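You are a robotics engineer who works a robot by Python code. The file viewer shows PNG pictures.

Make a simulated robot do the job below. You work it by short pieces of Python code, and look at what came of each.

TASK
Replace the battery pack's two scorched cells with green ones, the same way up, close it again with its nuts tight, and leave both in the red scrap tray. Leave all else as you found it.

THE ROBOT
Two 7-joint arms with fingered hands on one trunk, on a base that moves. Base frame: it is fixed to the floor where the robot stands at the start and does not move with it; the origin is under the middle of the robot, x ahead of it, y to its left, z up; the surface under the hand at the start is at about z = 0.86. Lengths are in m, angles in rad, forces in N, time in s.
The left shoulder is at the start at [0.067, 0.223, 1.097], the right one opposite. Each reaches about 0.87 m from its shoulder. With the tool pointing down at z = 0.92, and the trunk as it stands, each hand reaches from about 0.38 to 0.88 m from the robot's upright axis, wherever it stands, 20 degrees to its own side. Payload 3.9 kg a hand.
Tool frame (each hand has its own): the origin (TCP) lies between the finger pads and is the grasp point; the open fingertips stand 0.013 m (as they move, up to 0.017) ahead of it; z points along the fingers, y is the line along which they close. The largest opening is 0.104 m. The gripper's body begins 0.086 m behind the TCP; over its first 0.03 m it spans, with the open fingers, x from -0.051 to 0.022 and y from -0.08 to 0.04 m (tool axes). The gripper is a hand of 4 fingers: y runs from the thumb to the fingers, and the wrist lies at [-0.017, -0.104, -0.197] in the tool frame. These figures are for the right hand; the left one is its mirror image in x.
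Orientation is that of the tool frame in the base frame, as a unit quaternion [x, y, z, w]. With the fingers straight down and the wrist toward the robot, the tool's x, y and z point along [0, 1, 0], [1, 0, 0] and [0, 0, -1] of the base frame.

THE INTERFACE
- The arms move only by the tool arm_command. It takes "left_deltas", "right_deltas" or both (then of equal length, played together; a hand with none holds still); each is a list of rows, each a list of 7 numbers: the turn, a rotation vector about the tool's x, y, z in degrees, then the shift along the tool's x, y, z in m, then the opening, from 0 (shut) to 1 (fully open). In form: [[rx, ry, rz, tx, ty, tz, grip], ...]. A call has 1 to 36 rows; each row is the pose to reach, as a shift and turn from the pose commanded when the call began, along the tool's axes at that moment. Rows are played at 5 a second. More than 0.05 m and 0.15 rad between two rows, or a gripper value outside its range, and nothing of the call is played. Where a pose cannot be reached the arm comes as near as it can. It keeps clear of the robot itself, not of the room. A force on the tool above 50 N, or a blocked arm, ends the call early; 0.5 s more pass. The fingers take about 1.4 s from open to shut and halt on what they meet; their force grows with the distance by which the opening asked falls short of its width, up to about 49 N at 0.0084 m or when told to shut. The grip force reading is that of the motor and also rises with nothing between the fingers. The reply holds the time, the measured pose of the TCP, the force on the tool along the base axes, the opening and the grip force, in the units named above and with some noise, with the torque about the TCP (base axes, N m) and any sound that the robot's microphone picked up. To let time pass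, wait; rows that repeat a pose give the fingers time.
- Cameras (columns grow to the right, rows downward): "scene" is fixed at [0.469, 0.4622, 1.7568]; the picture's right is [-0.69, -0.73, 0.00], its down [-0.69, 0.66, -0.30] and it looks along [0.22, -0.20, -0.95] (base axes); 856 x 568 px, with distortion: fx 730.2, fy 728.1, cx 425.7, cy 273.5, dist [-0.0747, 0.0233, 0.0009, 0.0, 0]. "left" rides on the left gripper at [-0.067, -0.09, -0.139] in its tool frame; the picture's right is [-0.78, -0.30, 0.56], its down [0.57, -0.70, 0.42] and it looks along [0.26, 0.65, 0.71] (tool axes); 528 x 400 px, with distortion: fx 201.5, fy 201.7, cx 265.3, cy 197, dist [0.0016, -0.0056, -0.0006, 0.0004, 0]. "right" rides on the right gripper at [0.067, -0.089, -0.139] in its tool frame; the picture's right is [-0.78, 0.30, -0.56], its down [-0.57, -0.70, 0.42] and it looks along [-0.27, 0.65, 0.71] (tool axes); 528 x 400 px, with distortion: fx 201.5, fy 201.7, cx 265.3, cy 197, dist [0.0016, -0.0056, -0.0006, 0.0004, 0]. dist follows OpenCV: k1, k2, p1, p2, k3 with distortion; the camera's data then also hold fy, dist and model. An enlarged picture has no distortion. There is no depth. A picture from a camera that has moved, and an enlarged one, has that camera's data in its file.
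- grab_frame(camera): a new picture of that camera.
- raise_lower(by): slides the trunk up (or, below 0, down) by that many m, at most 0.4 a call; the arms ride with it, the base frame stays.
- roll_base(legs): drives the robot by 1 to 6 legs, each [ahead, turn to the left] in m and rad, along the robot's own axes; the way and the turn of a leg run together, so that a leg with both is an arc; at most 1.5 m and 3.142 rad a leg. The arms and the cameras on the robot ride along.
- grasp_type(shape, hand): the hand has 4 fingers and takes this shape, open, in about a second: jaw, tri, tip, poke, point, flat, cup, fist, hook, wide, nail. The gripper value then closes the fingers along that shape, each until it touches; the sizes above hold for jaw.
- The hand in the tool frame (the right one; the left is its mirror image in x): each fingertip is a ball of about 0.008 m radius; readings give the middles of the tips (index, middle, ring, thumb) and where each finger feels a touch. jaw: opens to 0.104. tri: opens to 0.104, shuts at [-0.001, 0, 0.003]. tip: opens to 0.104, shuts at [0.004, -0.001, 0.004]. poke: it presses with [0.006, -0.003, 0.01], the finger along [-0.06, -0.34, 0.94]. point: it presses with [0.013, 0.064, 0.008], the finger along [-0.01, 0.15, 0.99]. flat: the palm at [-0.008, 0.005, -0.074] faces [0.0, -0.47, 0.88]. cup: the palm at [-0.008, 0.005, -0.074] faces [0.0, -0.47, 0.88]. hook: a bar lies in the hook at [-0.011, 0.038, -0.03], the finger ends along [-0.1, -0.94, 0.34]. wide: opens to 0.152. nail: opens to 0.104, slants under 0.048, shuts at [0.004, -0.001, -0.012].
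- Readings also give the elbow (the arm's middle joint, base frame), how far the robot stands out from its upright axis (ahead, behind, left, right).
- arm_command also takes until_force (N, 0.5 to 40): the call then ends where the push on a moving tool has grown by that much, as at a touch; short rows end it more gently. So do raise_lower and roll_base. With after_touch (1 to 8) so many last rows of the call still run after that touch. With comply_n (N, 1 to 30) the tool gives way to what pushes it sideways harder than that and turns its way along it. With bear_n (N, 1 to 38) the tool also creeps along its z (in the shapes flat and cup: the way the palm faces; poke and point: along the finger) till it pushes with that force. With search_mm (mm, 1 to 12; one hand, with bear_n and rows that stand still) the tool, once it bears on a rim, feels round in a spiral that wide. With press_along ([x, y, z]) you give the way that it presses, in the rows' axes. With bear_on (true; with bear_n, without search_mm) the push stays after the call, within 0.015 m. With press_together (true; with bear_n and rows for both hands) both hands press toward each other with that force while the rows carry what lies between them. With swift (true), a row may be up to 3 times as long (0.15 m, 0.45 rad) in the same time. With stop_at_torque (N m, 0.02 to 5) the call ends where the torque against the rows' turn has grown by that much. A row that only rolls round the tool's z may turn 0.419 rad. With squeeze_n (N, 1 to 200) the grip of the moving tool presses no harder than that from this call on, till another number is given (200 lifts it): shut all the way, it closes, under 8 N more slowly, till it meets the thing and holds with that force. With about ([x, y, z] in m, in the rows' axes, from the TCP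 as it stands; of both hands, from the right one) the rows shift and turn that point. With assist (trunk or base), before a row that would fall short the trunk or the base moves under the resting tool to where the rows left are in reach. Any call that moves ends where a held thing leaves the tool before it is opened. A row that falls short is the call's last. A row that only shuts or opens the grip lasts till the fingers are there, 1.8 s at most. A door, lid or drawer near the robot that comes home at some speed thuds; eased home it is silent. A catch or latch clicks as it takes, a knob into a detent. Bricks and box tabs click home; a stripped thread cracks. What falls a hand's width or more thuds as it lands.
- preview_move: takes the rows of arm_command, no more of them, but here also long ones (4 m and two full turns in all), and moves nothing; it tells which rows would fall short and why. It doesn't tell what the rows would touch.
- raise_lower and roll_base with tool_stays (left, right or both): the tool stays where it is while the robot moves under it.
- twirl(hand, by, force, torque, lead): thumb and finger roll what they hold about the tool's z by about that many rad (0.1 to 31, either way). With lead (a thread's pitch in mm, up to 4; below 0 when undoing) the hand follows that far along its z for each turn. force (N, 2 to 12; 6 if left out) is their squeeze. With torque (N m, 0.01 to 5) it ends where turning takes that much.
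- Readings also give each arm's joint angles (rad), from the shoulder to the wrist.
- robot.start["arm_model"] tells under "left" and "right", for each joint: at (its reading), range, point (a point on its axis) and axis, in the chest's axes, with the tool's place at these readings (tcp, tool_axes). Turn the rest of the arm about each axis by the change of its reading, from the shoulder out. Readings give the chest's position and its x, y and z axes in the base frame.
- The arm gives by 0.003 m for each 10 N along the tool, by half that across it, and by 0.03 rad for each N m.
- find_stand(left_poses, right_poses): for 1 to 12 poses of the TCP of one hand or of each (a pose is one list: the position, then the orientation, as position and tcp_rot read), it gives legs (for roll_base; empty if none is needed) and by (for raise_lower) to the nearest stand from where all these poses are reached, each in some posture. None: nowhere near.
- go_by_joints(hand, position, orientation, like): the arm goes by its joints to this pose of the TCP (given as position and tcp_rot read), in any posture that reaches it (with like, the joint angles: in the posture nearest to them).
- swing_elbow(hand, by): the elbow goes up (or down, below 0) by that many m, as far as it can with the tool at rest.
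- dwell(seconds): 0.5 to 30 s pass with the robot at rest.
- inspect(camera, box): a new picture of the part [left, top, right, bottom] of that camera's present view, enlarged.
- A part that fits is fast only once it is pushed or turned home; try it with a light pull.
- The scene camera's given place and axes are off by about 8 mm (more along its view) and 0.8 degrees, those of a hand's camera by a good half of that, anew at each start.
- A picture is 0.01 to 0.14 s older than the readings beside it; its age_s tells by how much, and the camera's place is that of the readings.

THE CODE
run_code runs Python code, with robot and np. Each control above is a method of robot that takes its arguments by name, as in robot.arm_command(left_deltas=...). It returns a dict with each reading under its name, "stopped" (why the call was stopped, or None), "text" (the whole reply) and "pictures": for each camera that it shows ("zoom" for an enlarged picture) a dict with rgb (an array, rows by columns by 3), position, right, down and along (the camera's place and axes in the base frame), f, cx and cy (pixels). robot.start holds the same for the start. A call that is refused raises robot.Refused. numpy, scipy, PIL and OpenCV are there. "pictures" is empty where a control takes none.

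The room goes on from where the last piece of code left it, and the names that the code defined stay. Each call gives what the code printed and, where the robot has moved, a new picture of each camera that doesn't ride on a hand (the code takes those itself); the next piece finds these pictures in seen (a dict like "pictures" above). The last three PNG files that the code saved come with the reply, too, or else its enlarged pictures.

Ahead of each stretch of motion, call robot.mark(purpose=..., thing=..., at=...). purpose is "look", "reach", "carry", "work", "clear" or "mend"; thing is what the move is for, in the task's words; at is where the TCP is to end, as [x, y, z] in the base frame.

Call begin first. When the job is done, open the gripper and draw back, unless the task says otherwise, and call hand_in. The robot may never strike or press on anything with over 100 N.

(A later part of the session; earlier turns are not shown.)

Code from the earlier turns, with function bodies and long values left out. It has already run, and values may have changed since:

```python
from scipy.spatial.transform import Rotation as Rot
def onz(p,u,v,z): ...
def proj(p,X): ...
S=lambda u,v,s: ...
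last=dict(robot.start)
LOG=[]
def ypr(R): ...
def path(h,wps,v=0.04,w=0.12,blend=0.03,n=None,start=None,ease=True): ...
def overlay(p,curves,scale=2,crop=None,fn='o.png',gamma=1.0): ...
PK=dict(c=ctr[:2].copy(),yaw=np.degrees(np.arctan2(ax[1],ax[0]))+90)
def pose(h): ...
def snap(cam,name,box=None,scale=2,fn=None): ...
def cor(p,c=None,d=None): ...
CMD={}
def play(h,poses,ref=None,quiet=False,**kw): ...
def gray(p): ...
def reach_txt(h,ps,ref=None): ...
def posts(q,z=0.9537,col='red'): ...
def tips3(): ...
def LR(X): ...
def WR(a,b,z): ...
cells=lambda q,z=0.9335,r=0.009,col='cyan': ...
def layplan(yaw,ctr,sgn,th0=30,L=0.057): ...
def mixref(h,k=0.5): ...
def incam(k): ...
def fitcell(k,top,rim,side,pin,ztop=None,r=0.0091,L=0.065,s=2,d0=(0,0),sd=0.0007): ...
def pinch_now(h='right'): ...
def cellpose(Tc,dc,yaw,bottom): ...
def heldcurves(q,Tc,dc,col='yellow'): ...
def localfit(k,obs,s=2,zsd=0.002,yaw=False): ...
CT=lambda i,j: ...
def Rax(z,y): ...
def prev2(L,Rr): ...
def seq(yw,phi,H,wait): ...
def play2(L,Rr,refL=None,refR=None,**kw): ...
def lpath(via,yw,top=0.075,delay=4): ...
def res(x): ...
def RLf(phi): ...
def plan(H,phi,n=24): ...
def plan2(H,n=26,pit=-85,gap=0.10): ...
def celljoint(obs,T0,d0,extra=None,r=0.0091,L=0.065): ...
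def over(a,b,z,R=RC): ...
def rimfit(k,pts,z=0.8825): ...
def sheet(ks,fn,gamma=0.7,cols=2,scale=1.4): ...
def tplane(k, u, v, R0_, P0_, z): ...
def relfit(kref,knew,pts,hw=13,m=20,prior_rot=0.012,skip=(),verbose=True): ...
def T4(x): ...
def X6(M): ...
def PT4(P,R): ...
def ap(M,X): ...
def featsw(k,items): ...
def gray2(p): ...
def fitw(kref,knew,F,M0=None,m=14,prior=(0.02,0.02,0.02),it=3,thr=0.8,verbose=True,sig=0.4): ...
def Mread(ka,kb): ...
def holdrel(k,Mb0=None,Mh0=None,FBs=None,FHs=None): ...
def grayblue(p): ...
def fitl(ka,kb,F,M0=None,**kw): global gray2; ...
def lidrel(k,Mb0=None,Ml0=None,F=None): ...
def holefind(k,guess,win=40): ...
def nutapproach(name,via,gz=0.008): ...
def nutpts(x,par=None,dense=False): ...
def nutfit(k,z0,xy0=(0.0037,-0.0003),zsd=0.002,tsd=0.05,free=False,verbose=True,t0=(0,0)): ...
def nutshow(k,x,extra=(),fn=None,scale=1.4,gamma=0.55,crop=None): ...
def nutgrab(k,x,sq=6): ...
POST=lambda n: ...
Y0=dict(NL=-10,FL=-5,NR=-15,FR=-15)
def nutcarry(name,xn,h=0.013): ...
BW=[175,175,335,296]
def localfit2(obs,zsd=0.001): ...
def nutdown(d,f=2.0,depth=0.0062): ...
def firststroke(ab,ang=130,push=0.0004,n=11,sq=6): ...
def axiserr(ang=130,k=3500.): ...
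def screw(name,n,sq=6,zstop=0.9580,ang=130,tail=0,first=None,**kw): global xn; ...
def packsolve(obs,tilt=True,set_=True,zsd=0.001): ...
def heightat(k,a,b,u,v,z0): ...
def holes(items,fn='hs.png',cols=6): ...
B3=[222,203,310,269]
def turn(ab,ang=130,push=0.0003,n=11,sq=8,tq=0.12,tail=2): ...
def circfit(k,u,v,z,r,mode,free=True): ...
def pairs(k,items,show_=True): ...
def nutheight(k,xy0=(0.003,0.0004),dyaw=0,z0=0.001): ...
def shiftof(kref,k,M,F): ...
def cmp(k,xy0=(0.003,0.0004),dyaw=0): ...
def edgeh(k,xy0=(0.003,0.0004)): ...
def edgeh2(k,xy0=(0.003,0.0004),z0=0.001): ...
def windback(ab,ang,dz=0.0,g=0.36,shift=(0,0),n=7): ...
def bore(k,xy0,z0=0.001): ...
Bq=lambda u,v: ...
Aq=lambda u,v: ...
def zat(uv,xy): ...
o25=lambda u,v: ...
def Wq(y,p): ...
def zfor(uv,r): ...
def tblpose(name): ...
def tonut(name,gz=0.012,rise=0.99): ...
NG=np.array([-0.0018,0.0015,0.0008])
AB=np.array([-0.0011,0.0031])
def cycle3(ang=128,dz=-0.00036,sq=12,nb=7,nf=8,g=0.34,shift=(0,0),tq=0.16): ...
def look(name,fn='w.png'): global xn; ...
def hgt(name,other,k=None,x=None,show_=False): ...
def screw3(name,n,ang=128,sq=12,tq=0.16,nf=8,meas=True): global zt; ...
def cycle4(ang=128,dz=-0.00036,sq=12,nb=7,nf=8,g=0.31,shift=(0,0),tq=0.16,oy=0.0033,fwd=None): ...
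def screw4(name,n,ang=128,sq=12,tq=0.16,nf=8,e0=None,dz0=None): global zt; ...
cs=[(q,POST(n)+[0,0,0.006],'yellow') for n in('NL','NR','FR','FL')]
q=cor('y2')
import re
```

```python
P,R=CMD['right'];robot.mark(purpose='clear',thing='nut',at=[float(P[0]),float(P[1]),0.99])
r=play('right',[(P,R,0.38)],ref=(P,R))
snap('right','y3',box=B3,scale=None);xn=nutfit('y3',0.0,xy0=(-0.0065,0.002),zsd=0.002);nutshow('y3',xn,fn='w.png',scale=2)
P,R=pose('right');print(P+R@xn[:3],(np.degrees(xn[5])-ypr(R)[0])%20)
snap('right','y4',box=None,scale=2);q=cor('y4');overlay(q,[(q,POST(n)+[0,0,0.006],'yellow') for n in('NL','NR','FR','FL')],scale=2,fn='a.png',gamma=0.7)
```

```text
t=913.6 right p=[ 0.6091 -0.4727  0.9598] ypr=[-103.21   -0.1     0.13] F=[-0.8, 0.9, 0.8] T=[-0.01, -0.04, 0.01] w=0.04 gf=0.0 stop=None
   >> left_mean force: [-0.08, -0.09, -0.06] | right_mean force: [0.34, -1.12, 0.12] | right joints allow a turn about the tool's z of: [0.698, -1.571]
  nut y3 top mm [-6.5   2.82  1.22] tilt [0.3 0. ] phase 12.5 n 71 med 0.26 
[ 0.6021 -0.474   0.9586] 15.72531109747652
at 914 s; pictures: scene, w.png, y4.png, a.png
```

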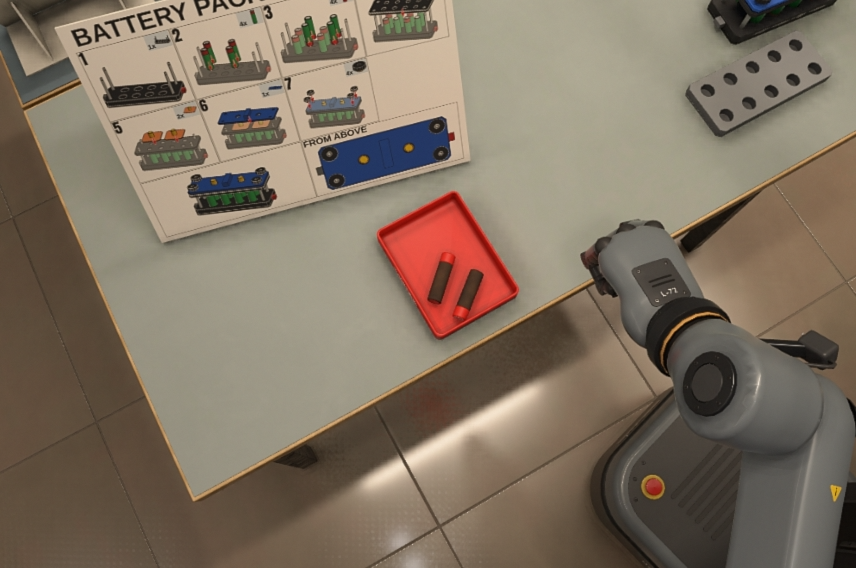

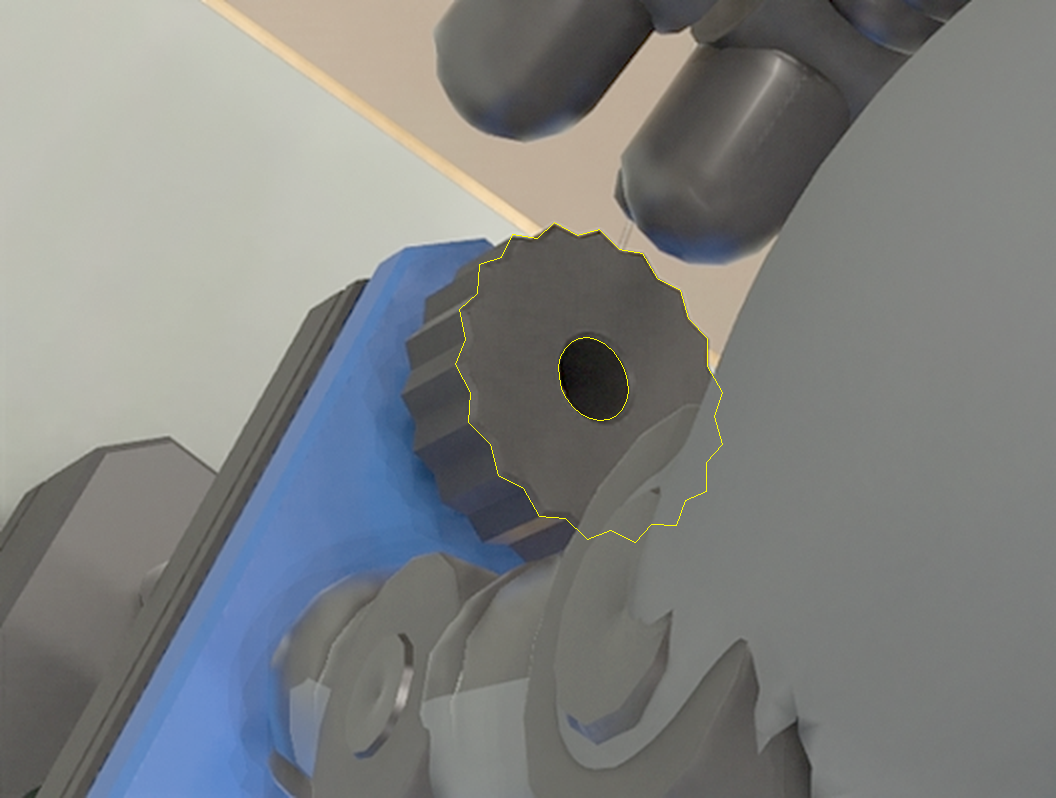

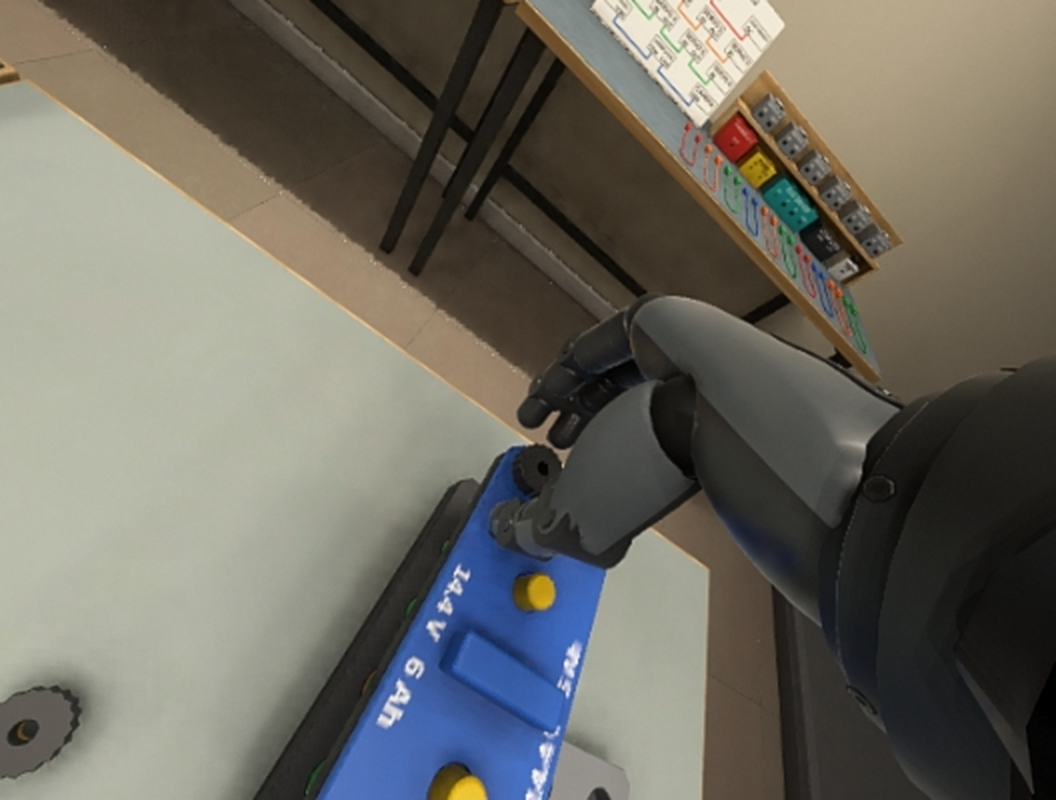

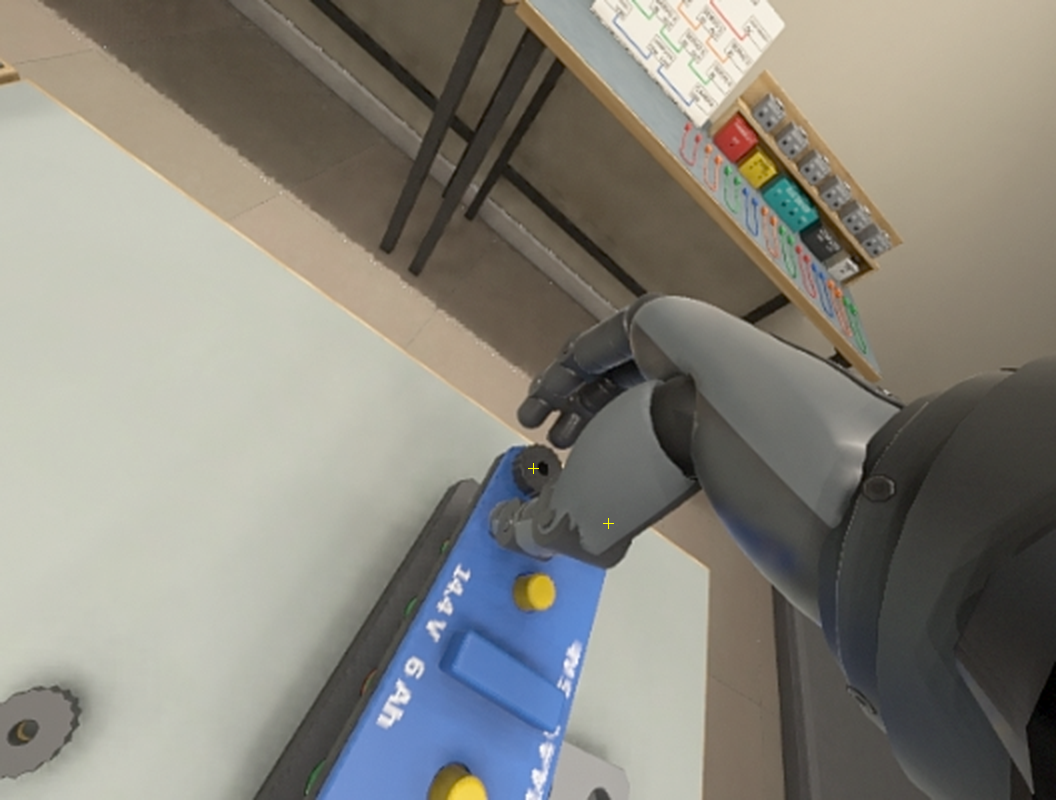

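```python
PK.update(c=np.array([0.6049,-0.3905]),yaw=-18.0)
def tonut2(name,gz=0.012,rise=0.99):
    P,R=CMD['right'];Pn,Rn=tblpose(name)
    robot.mark(purpose='reach',thing='nut',at=[float(x) for x in Pn])
    mid=np.r_[Pn[:2]+(P-Pn)[:2]*0.12,rise-0.003]
    ps=path('right',[(np.r_[P[:2],rise],R,0.38),(mid,Rn,0.38),(Pn+[0,0,0.05],Rn,0.38),(Pn+[0,0,gz],Rn,0.38)],v=0.032,w=0.125,blend=0.016,start=(P,R));ps+=[ps[-1]]
    t=reach_txt('right',ps);print(len(ps),t,[np.round(p[0],3).tolist() for p in ps[:5]])
    if 'every row' in t: play('right',ps,ref=(P,R))
    snap('right','u0'+name,box=[196,188,328,288],scale=None);x=nutfit('u0'+name,gz,xy0=(-0.0015,0.001),zsd=0.001,tsd=0.003);nutshow('u0'+name,x,fn='u0.png',scale=2);return x
name='FL'
q=cor('y4');print('nut seen at',onz(q,*S(24,733,2),0.8745),'expected',tblpose('FL')[0],ypr(tblpose('FL')[1]))
print(CMD['right'][0],pose('right')[0])
x=tonut2('FL')
```

```text
nut seen at [ 0.7407 -0.3561  0.8745] expected [ 0.7409 -0.3551  0.8744] [-39.783   -0.0839  -0.0666]
[ 0.609  -0.4742  0.9589] [ 0.6091 -0.4727  0.9598]
18 every row is in reach [[0.609, -0.474, 0.963], [0.609, -0.474, 0.977], [0.613, -0.47, 0.989], [0.625, -0.46, 0.99], [0.638, -0.448, 0.989]]
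t=917.3 right p=[ 0.7413 -0.3507  0.8888] ypr=[-39.69   0.05  -0.1 ] F=[-1.5, -0.2, -0.4] T=[0.0, 0.05, -0.04] w=0.0401 gf=0.2 stop=None
   >> right joints allow a turn about the tool's z of: [0.698, -0.524]
  nut u0FL top mm [-3.23  2.22 13.32] tilt [ 2.7 -1.2] phase 1.4 n 77 med 1.01
at 917 s; pictures: scene, u0.png
```

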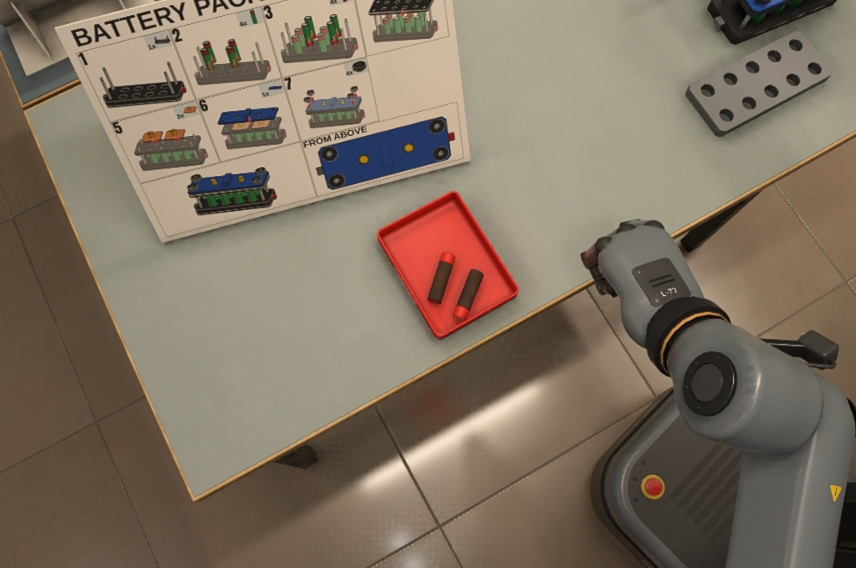

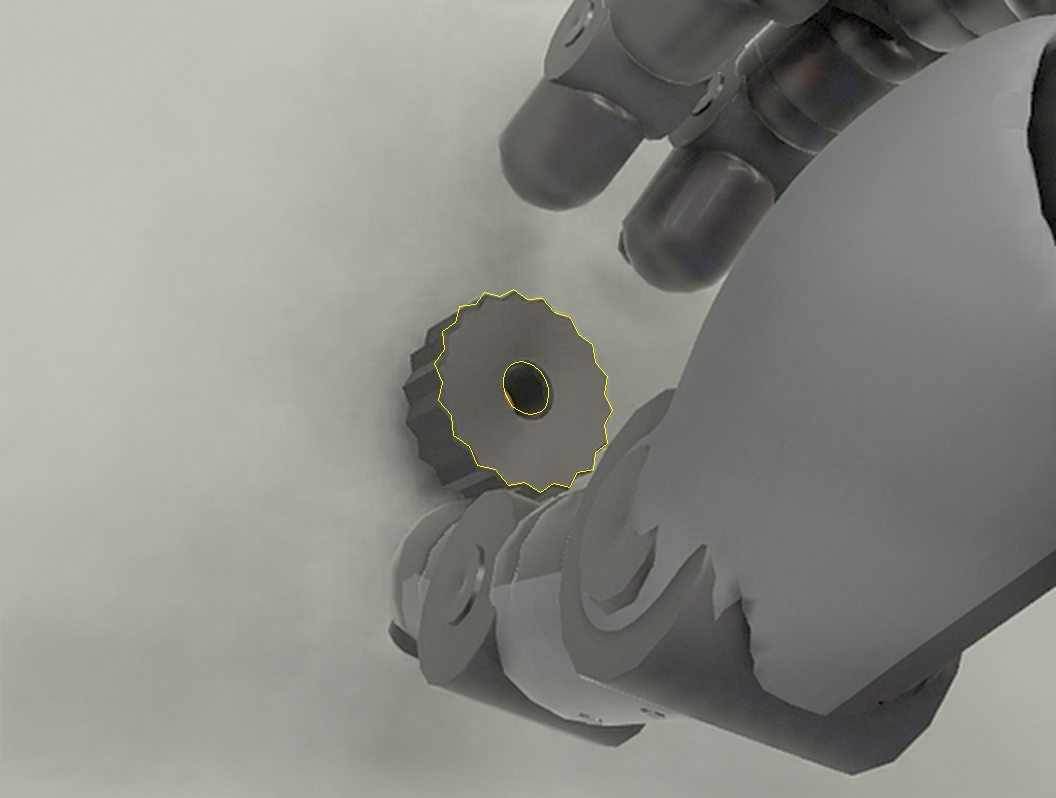

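```python
best=None
for z0 in(0.0125,0.0135,0.0145):
  for xy in((-0.003,0.001),(-0.004,0.0015)):
    x=nutfit('u0FL',z0,xy0=xy,zsd=0.001,tsd=0.003)
snap('right','u0bFL',box=B3,scale=None);x=nutfit('u0bFL',0.0135,xy0=(-0.0035,0.0012),zsd=0.001,tsd=0.003);nutshow('u0bFL',x,fn='u0.png',scale=2)
```

```text
  nut u0FL top mm [-3.23  2.22 13.31] tilt [ 2.7 -1.2] phase 1.4 n 77 med 0.98 
  nut u0FL top mm [-3.23  2.22 13.31] tilt [ 2.7 -1.2] phase 1.4 n 77 med 0.98 
  nut u0FL top mm [-3.38  2.42 13.67] tilt [ 2.5 -1.2] phase 1.4 n 78 med 0.9 
  nut u0FL top mm [-3.38  2.42 13.67] tilt [ 2.5 -1.2] phase 1.4 n 78 med 0.9 
  nut u0FL top mm [-3.49  2.59 13.94] tilt [ 2.3 -1.2] phase 1.4 n 78 med 0.82 
  nut u0FL top mm [-3.49  2.59 13.94] tilt [ 2.3 -1.2] phase 1.4 n 78 med 0.82 
  nut u0bFL top mm [-3.88  2.07 13.71] tilt [-0.1  2.4] phase 18.8 n 74 med 1.13
at 917 s; pictures: u0.png
```

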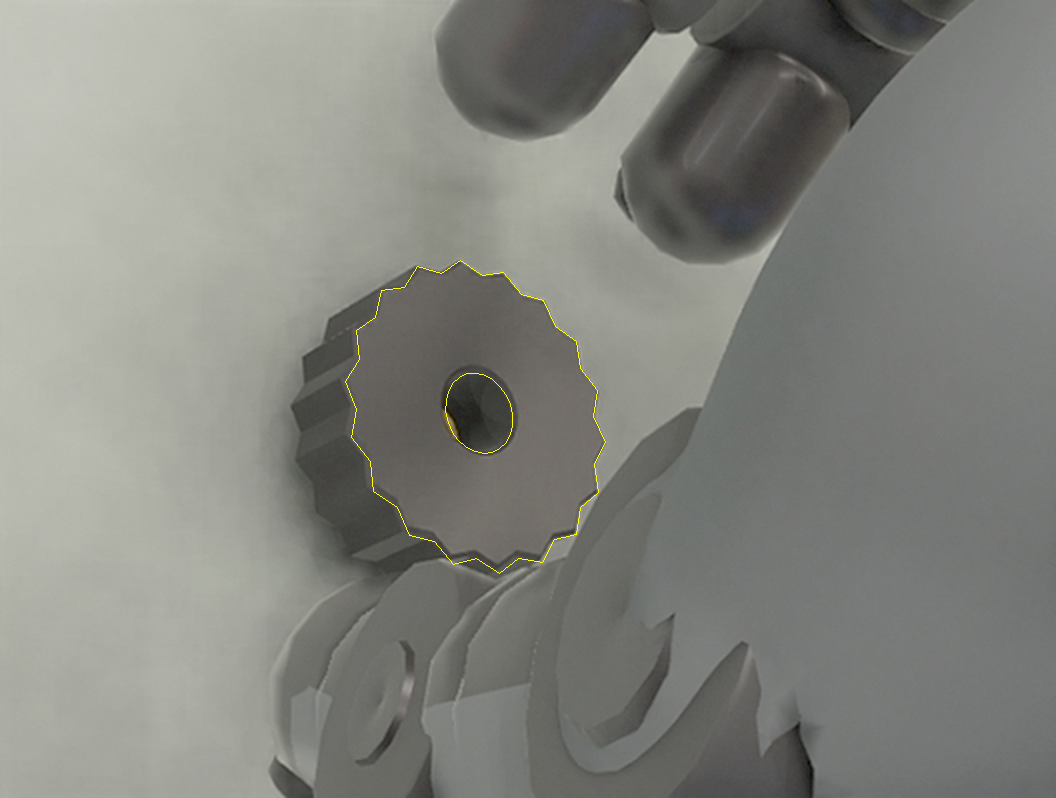

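```python
for k in('u0FL','u0bFL'): x2=nutfit(k,0.0135,xy0=(-0.0035,0.0012),zsd=0.002,tsd=0.05)
x=np.r_[-0.0036,0.0021,0.0136,0,0,0]
Y0['FL']=-8
nutgrab('u0'+name,x,sq=9)
snap('right','u1'+name,box=B3,scale=None);xn=nutfit('u1'+name,0.001,xy0=(-0.0015,0.0015),zsd=0.002)
nutshow('u1'+name,xn,fn='u1.png',scale=1.2)
if np.linalg.norm(xn[:2]-NG[:2])<0.003 and np.abs(xn[3:5]).max()<0.08:
    nutcarry(name,xn,h=0.014)
    snap('right','u2'+name,box=BW,scale=None);snap('right','u2z'+name,box=B3,scale=None);snap('right','u2y'+name,box=[222,228,282,273],scale=None)
    xn=nutfit('u2z'+name,0.001,xy0=(-0.0015,0.0015),zsd=0.002);nutshow('u2z'+name,xn,fn='u1.png',scale=2,gamma=0.6)
    X=POST(name)
    for k,fn in(('u2'+name,'u2.png'),('u2y'+name,'u3.png')):
        q=cor(k);overlay(q,[(q,X,'yellow'),(q,np.r_[X[:2],0.9463],'cyan')],scale=2,fn=fn,gamma=0.75)
    print(X,proj(q,X)*2,pose('right')[0])
```

```text
nut u0FL top mm [-3.4   2.46 13.73] tilt [ 2.5 -1.3] phase 1.4 n 78 med 0.86 
  nut u0bFL top mm [-2.66  0.26 10.81] tilt [1.1 2.8] phase 18.6 n 66 med 0.61 
t=919.7 right p=[ 0.7408 -0.3538  0.8755] ypr=[-39.69   0.05  -0.1 ] F=[0.2, -0.2, 0.3] T=[-0.01, 0.02, 0.0] w=0.0198 gf=6.6 stop=None
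   >> left_mean force: [-0.03, 0.14, 0.04] | right_mean force: [0.03, -0.11, 0.29] | right_touch: [[0.0052, 0.0133, 0.0042], [-0.0067, 0.0122, 0.0035], -, [0.0, -0.0114, 0.0021]] | right joints allow a turn about the tool's z of: [0.698, -0.524]
   tips [0.0076 0.0182 0.004 ] [-0.0002 -0.0182  0.0015] dist 0.0373 mid [0.0037 0.     0.0027] touch [[0.0052, 0.0133, 0.0042], [-0.0067, 0.0122, 0.0035], None, [0.0, -0.0114, 0.0021]]
  nut u1FL top mm [-0.42  0.97  0.01] tilt [ 2.5 -0.8] phase 1.4 n 47 med 0.68 
13 every row is in reach
t=922.4 right p=[ 0.6526 -0.318   0.983 ] ypr=[-8.03  0.09  0.08] F=[-0.3, -0.1, -0.9] T=[0.0, -0.02, -0.04] w=0.019 gf=8.8 stop=None
   >> left_mean force: [0.27, 0.38, -0.23] | right_mean force: [0.21, 0.29, -0.22] | right_touch: [[0.0044, 0.0134, 0.0043], [-0.0072, 0.0119, 0.0033], -, [-0.0002, -0.0108, 0.0023]] | right joints allow a turn about the tool's z of: [2.094, -0.175]
   tips [0.0077 0.0175 0.0039] [ 0.0007 -0.0167  0.0022] dist 0.035 mid [0.0042 0.0004 0.003 ] touch [[0.0044, 0.0134, 0.0043], [-0.0072, 0.0119, 0.0033], None, [-0.0002, -0.0108, 0.0023]]
  nut u2zFL top mm [-1.05  1.13  0.44] tilt [ 1.3 -1.9] phase 2.1 n 55 med 0.43 
[ 0.6524 -0.3218  0.9537] [[551.1075 260.3805]] [ 0.6526 -0.318   0.983 ]
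at 922 s; pictures: scene, u1.png, u2.png, u3.png
```

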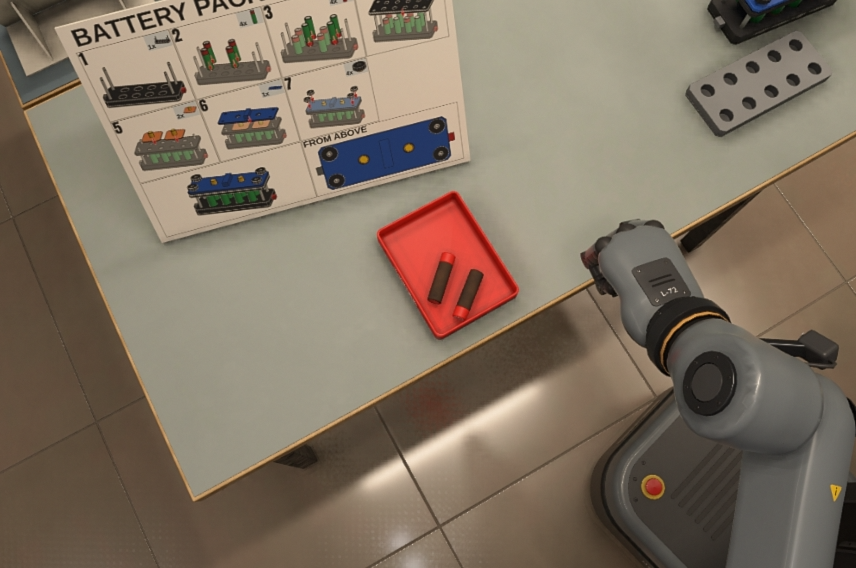

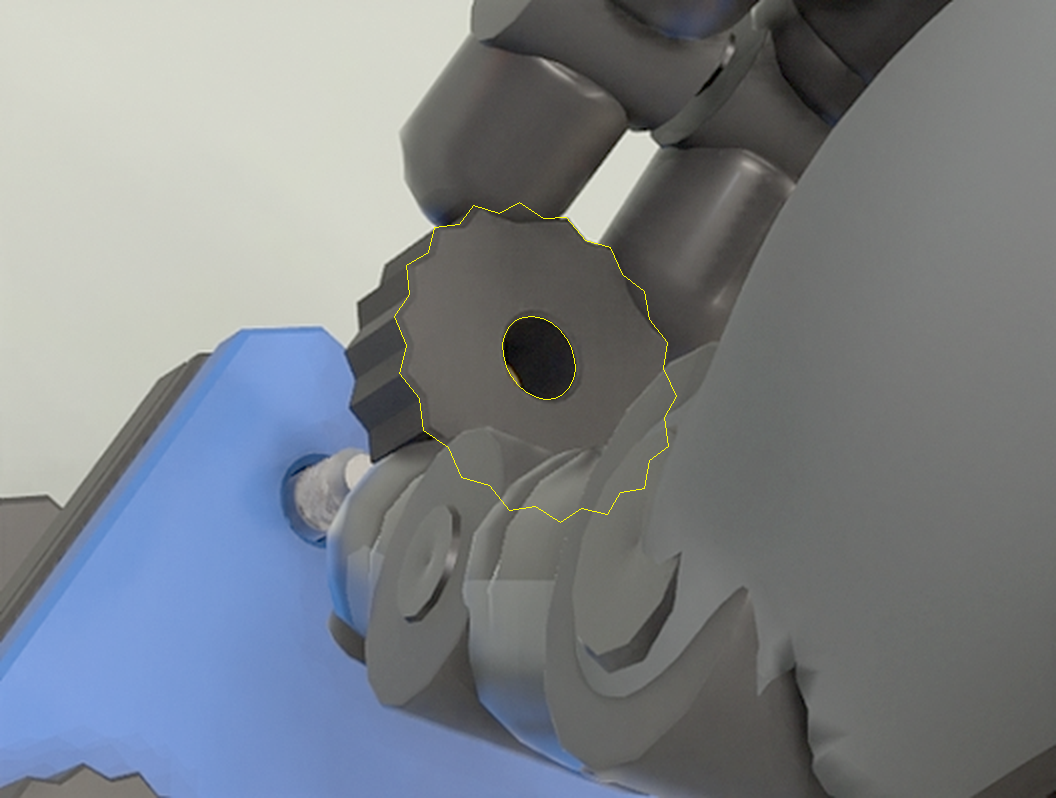

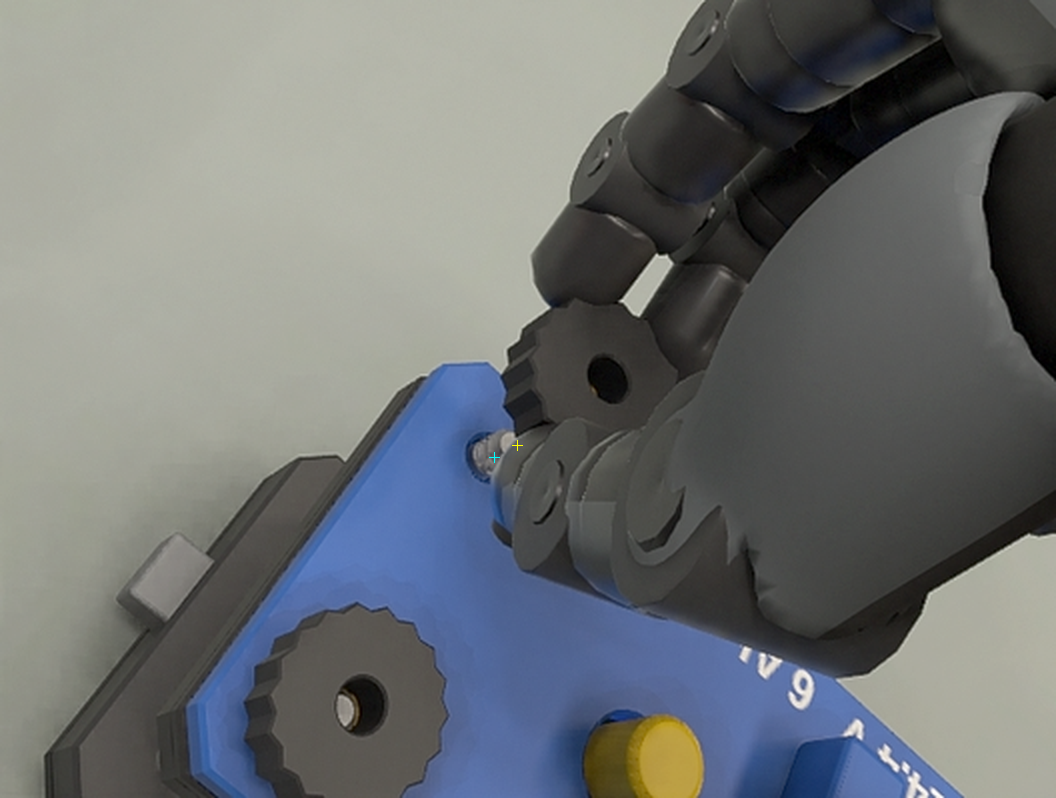

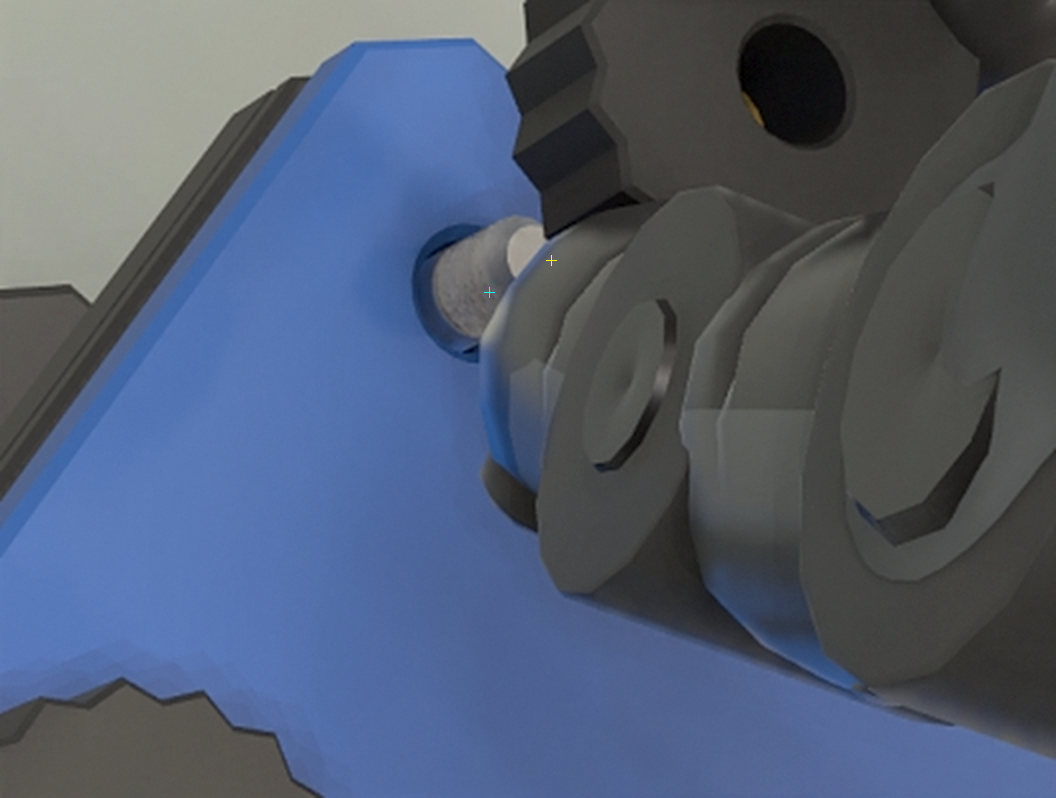

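```python
k='u2y'+name
off=localfit2([(k,X,536,259,0.0012),(k,np.r_[X[:2],0.9463],472,292,0.002)])
P,R=pose('right');xq=nutfit('u2z'+name,0.0007,xy0=(-0.0012,0.0012),zsd=0.001)
ax=Rot.from_rotvec([xq[3],xq[4],0]).as_matrix()@np.array([0,0,0.0145])
nb_=P+R@(xq[:3]+np.array([0.0002,-0.0002,0])+np.array([0,0,0.0145])+0.3*(ax-[0,0,0.0145]))
print('post',X+off,'nut bottom',nb_,'d',X+off-nb_)
nutdown(X+off-nb_,f=3.5,depth=0.0078)
k=look(name)
r=robot.preview_move(right_deltas=[[0,0,float(a),0,0,0,0] for a in (20,40,60,80,100,110,115,120,123,126,129,132)]);print(r['text'][:500])
```

```text
offset mm [-0.36  1.05  0.01] yaw 0.0 [-0.1  0.1  0.2 -0.2  0.   0. ]
  nut u2zFL top mm [-1.05  1.14  0.45] tilt [ 1.3 -1.9] phase 2.0 n 55 med 0.43 
post [ 0.6521 -0.3208  0.9537] nut bottom [ 0.6533 -0.3191  0.968 ] d [-0.0012 -0.0017 -0.0143]
t=924.9 right p=[ 0.6511 -0.321   0.964 ] ypr=[-8.03  0.09  0.08] F=[1.6, 1.0, -0.5] T=[0.06, -0.03, -0.01] w=0.0194 gf=8.9 stop=stopped in row 9 (right hand): the force on the tool changed by as much as was asked; the commanded pose now lies on the row's line, as far along as the tool got
   >> right_touch: [[0.0044, 0.0126, 0.004], [-0.0067, 0.0116, 0.0024], -, [0.0002, -0.01, 0.0019]] | right joints allow a turn about the tool's z of: [2.094, -0.175] | stopped in row 9 (right hand): the force on the tool changed by as much as was asked; the commanded pose now lies on the row's line, as far along as the tool got
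   tips [0.0077 0.0175 0.0039] [ 0.0007 -0.0167  0.0022] dist 0.035 mid [0.0042 0.0004 0.003 ] touch [[0.0044, 0.0126, 0.004], [-0.0067, 0.0116, 0.0024], None, [0.0002, -0.01, 0.0019]]
   went down 19.0 of which over the tip 4.7
  nut wFL0 top mm [-1.25  1.99  0.88] tilt [ 0.2 -0.2] phase 3.0 n 51 med 0.23 
      world [ 0.6529 -0.3225  0.9631]
every row is in reach
right fingertips at the last pose, as now bent (base frame): [[0.643, -0.338, 0.961], [0.631, -0.322, 0.962], [0.634, -0.295, 1.029], [0.664, -0.31, 0.963]]
at 925 s; pictures: scene, w.png
```

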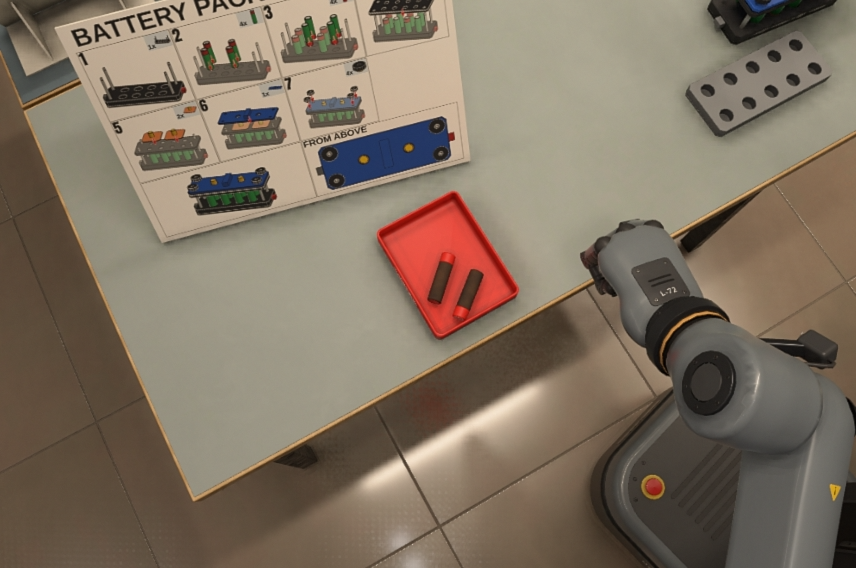

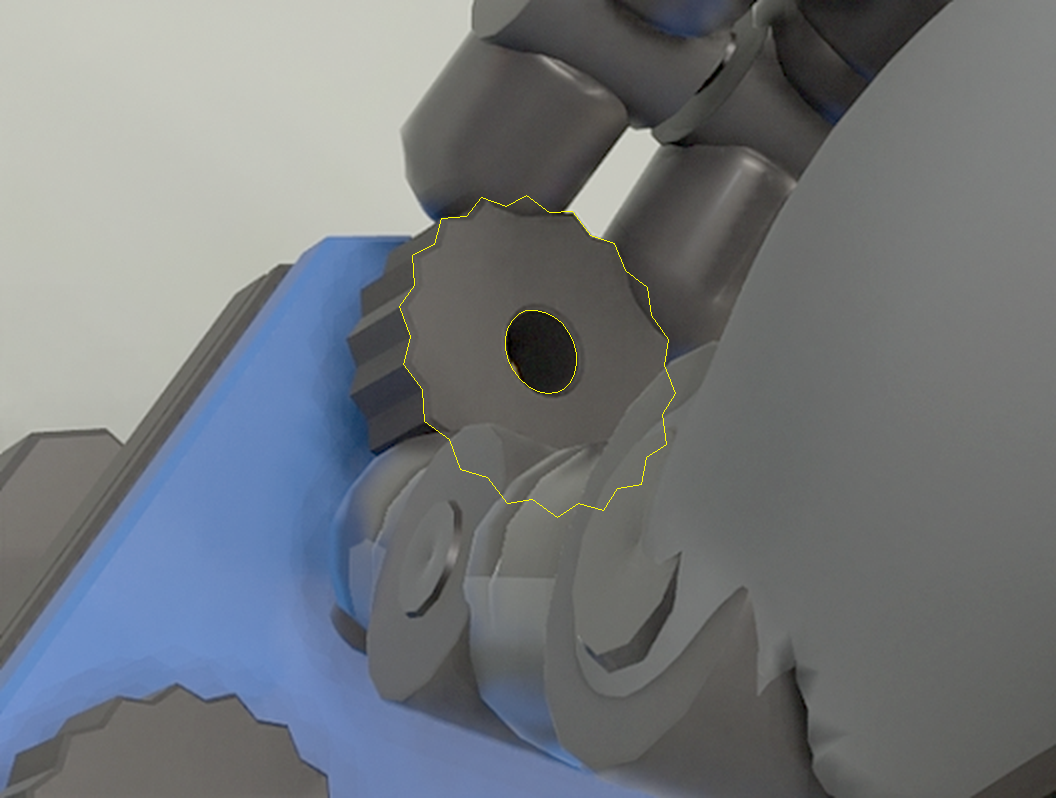

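```python
robot.mark(purpose='work',thing='nut',at=[0.652,-0.321,0.961])
ab1=np.array([-0.0009,0.0023])
r=turn(ab1,ang=127,push=0.0007,n=10,sq=9,tq=0.16);k=look(name)
print(axiserr(127),round((np.degrees(xn[5])-ypr(pose('right')[1])[0]+PK['yaw'])%20,1),round((3.0+8.03+PK['yaw'])%20,1))
```

```text
t=927.7 right p=[ 0.655  -0.3213  0.9636] ypr=[-135.13   -0.02    0.26] F=[-0.7, -0.6, -1.0] T=[-0.02, -0.04, 0.07] w=0.0186 gf=9.0 stop=None
   >> left_mean force: [0.27, 0.02, 0.06] | right_mean force: [-1.01, -1.11, -0.77] | right_touch: [[0.0041, 0.0128, 0.0039], [-0.0076, 0.0116, 0.004], -, [0.0005, -0.0111, 0.0023]] | right joints allow a turn about the tool's z of: [0.0, -2.443]
   [[0.0077, 0.0175, 0.0039], [-0.0103, 0.0156, 0.0031], [-0.0292, -0.0043, -0.0637], [-0.0017, -0.0171, 0.0019]]
  nut wFL1 top mm [-1.52  1.41  0.74] tilt [0.4 0.1] phase 19.5 n 54 med 0.37 
      world [ 0.6529 -0.3212  0.9629]
(array([-0.0002, -0.0001]), np.float64(1.5007331541616584)) 16.6 13.0
at 928 s; pictures: scene, w.png
```

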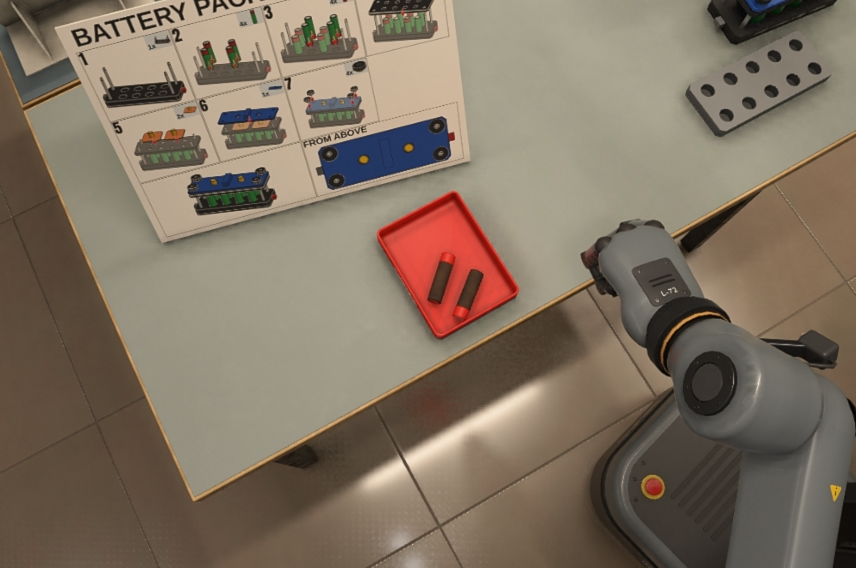

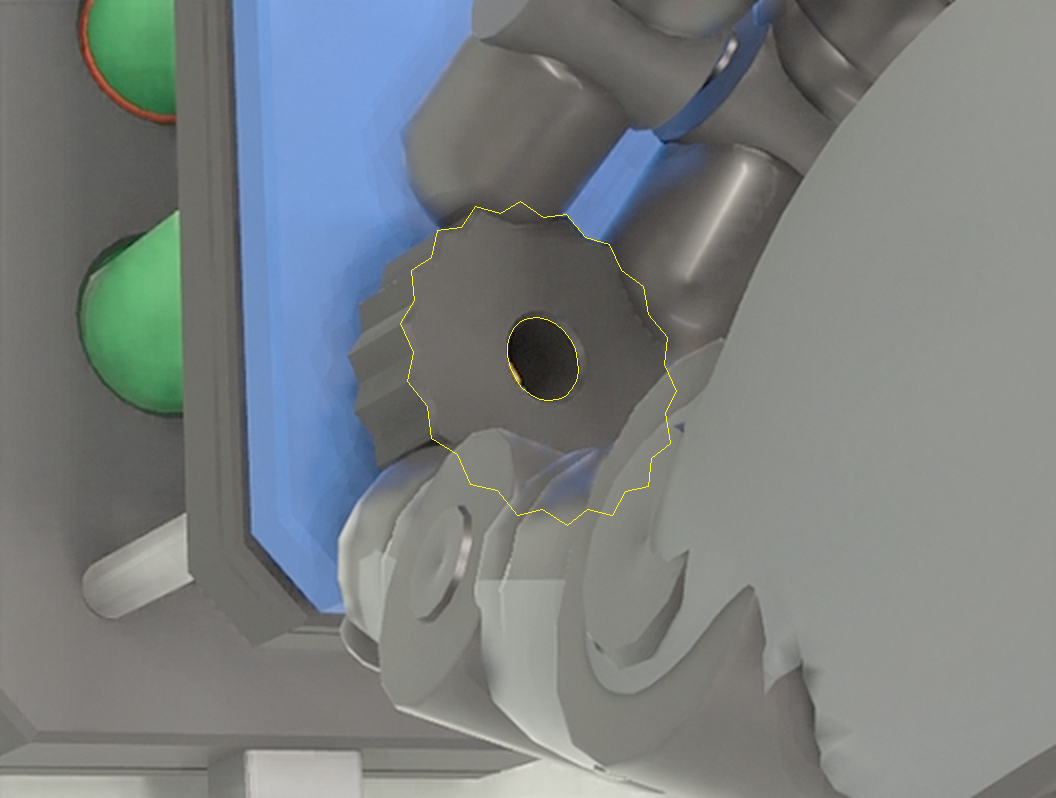

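```python
P,R=CMD['right'];e0=(R@np.r_[ab1-AB,0])[:2]+np.array([-0.0002,-0.0001]);print(e0)
r=screw4(name,5,ang=128,e0=e0,dz0=-0.0006)
```

```text
[0.0005 0.0003]
t=933.3 right p=[ 0.6527 -0.3196  0.9633] ypr=[-135.28    0.15    0.06] F=[0.3, 1.8, -0.8] T=[-0.01, 0.03, 0.02] w=0.019 gf=8.7 stop=None
  nut wFL2 top mm [-0.01  1.83  0.35] tilt [0.5 0.2] phase 5.2 n 51 med 0.27 
      world [ 0.6514 -0.3209  0.9629]
      stroke 2 shifted [0.5 0.3] -0.6 angle on pack 2.5 None
t=938.8 right p=[ 0.6558 -0.3222  0.9623] ypr=[-135.8     0.17   -0.19] F=[1.1, -2.4, 2.3] T=[-0.04, -0.01, -0.02] w=0.0199 gf=11.8 stop=None
  nut wFL3 top mm [-1.98  3.07  2.25] tilt [-0.1 -0.3] phase 8.8 n 53 med 0.41 
      world [ 0.6522 -0.3229  0.96  ]
      stroke 3 shifted [0.1 0.2] -0.3 angle on pack 6.6 None
t=944.7 right p=[ 0.6552 -0.3197  0.9624] ypr=[-134.92    0.06   -0.15] F=[-0.9, 0.9, -0.9] T=[-0.03, 0.0, 0.05] w=0.0218 gf=11.6 stop=None
  nut wFL4 top mm [-1.42  3.37  2.45] tilt [-0.4 -0.3] phase 13.8 n 62 med 0.45 
      world [ 0.6518 -0.3211  0.96  ]
      stroke 4 shifted [-0.  -0.4] -0.3 angle on pack 10.7 None
t=950.1 right p=[ 0.6556 -0.3201  0.9625] ypr=[-135.03    0.11   -0.04] F=[-0.3, -0.8, -0.5] T=[0.01, 0.02, 0.01] w=0.0198 gf=8.2 stop=None
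  nut wFL5 top mm [-1.14  2.1   0.87] tilt [0.4 0.1] phase 19.0 n 60 med 0.36 
      world [ 0.6533 -0.3208  0.9616]
      stroke 5 shifted [-0.  0.] -0.3 angle on pack 16.1 None
t=955.8 right p=[ 0.6549 -0.3199  0.9624] ypr=[-135.28    0.41    0.08] F=[0.9, 0.9, 1.6] T=[0.04, 0.0, 0.05] w=0.0218 gf=8.5 stop=None
  nut wFL6 top mm [-0.55  1.77  1.27] tilt [0.1 0.3] phase 5.0 n 53 med 0.35 
      world [ 0.6533 -0.3207  0.9611]
      stroke 6 shifted [-0. -0.] -0.3 angle on pack 2.3 None
at 956 s; pictures: scene, w.png
```

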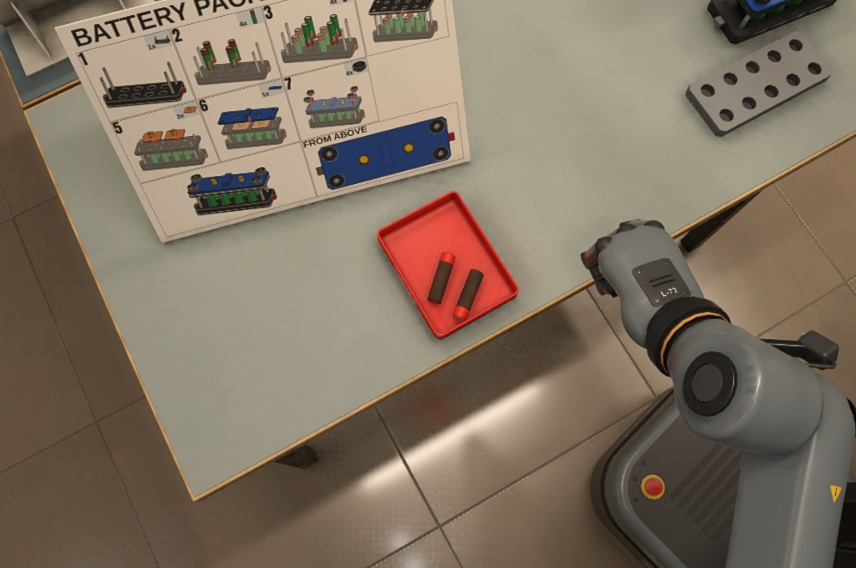

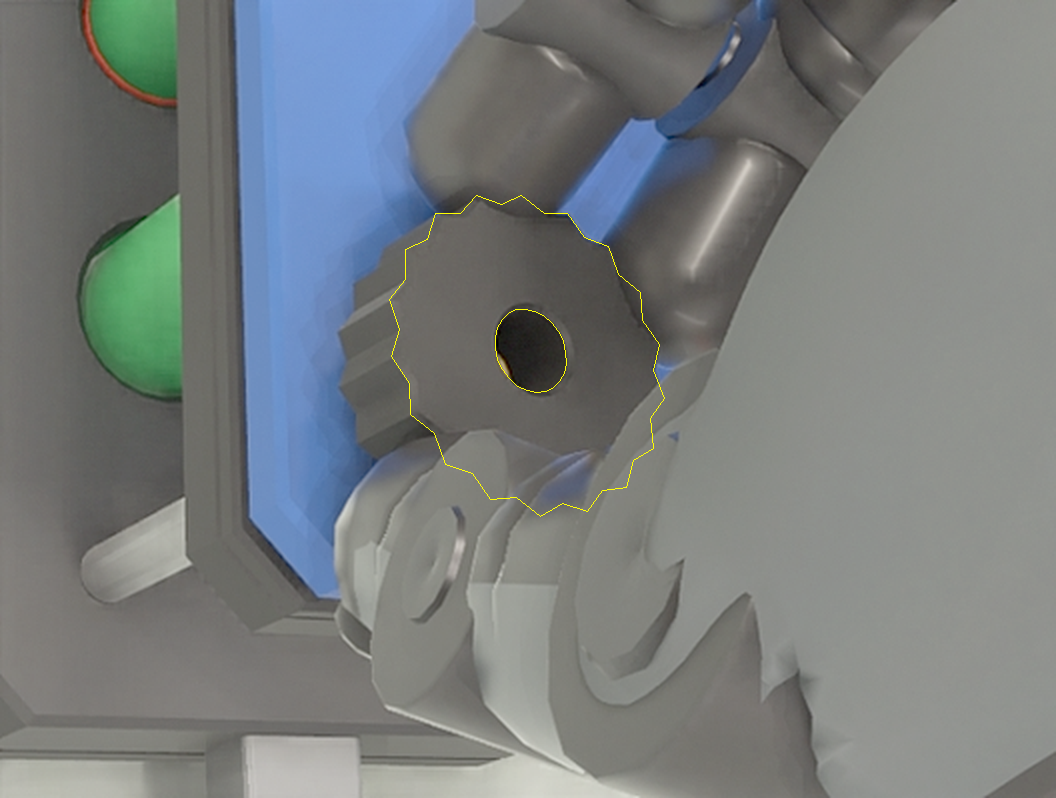

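```python
r=screw4(name,5,ang=128,dz0=-0.0007)
```

```text
t=961.1 right p=[ 0.6559 -0.32    0.9612] ypr=[-135.28    0.33   -0.39] F=[2.7, -0.4, 0.7] T=[-0.02, -0.02, -0.02] w=0.0218 gf=12.3 stop=None
  nut wFL7 top mm [-0.98  3.43  1.15] tilt [-0.1  0.1] phase 11.6 n 52 med 0.35 
      world [ 0.6528 -0.3217  0.96  ]
      stroke 7 shifted [0. 0.] -0.7 angle on pack 8.9 None
t=967.0 right p=[ 0.6554 -0.3211  0.9616] ypr=[-135.18   -0.03   -0.36] F=[2.2, 0.2, 0.2] T=[0.02, -0.02, 0.04] w=0.0174 gf=11.7 stop=None
  nut wFL8 top mm [-2.14  2.84  2.14] tilt [ 0.1 -0.2] phase 14.1 n 54 med 0.3 
      world [ 0.6519 -0.3216  0.9595]
      stroke 8 shifted [ 0.3 -0.2] -0.3 angle on pack 11.3 None
t=972.6 right p=[ 0.6556 -0.3205  0.9609] ypr=[-135.03   -0.04   -0.11] F=[2.2, 2.5, 0.5] T=[0.02, 0.02, 0.06] w=0.0207 gf=11.6 stop=None
  nut wFL9 top mm [-1.32  3.88  3.06] tilt [ 0.3 -0.9] phase 17.5 n 65 med 0.7 
      world [ 0.6519 -0.3223  0.9578]
      stroke 9 shifted [ 0.3 -0.1] -0.3 angle on pack 14.5 None
t=978.2 right p=[ 0.6554 -0.3207  0.9601] ypr=[-135.54    0.06   -0.15] F=[3.9, -1.8, 1.6] T=[-0.02, -0.03, 0.0] w=0.0184 gf=12.3 stop=None
  nut wFL10 top mm [-1.08  2.46  1.82] tilt [0.  0.2] phase 8.2 n 52 med 0.28 
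      world [ 0.6529 -0.3216  0.9583]
      stroke 10 shifted [0.4 0.2] -0.3 angle on pack 5.8 None
t=984.6 right p=[ 0.6563 -0.3216  0.9593] ypr=[-135.18    0.06   -0.15] F=[-2.3, -0.9, -0.4] T=[-0.01, -0.01, -0.02] w=0.0215 gf=12.1 stop=None
  nut wFL11 top mm [-0.9   3.12  1.41] tilt [-0.   0.4] phase 15.8 n 54 med 0.29 
      world [ 0.6535 -0.3232  0.9579]
      stroke 11 shifted [ 0.5 -0.6] -0.3 angle on pack 13.0 None
at 985 s; pictures: scene, w.png
```

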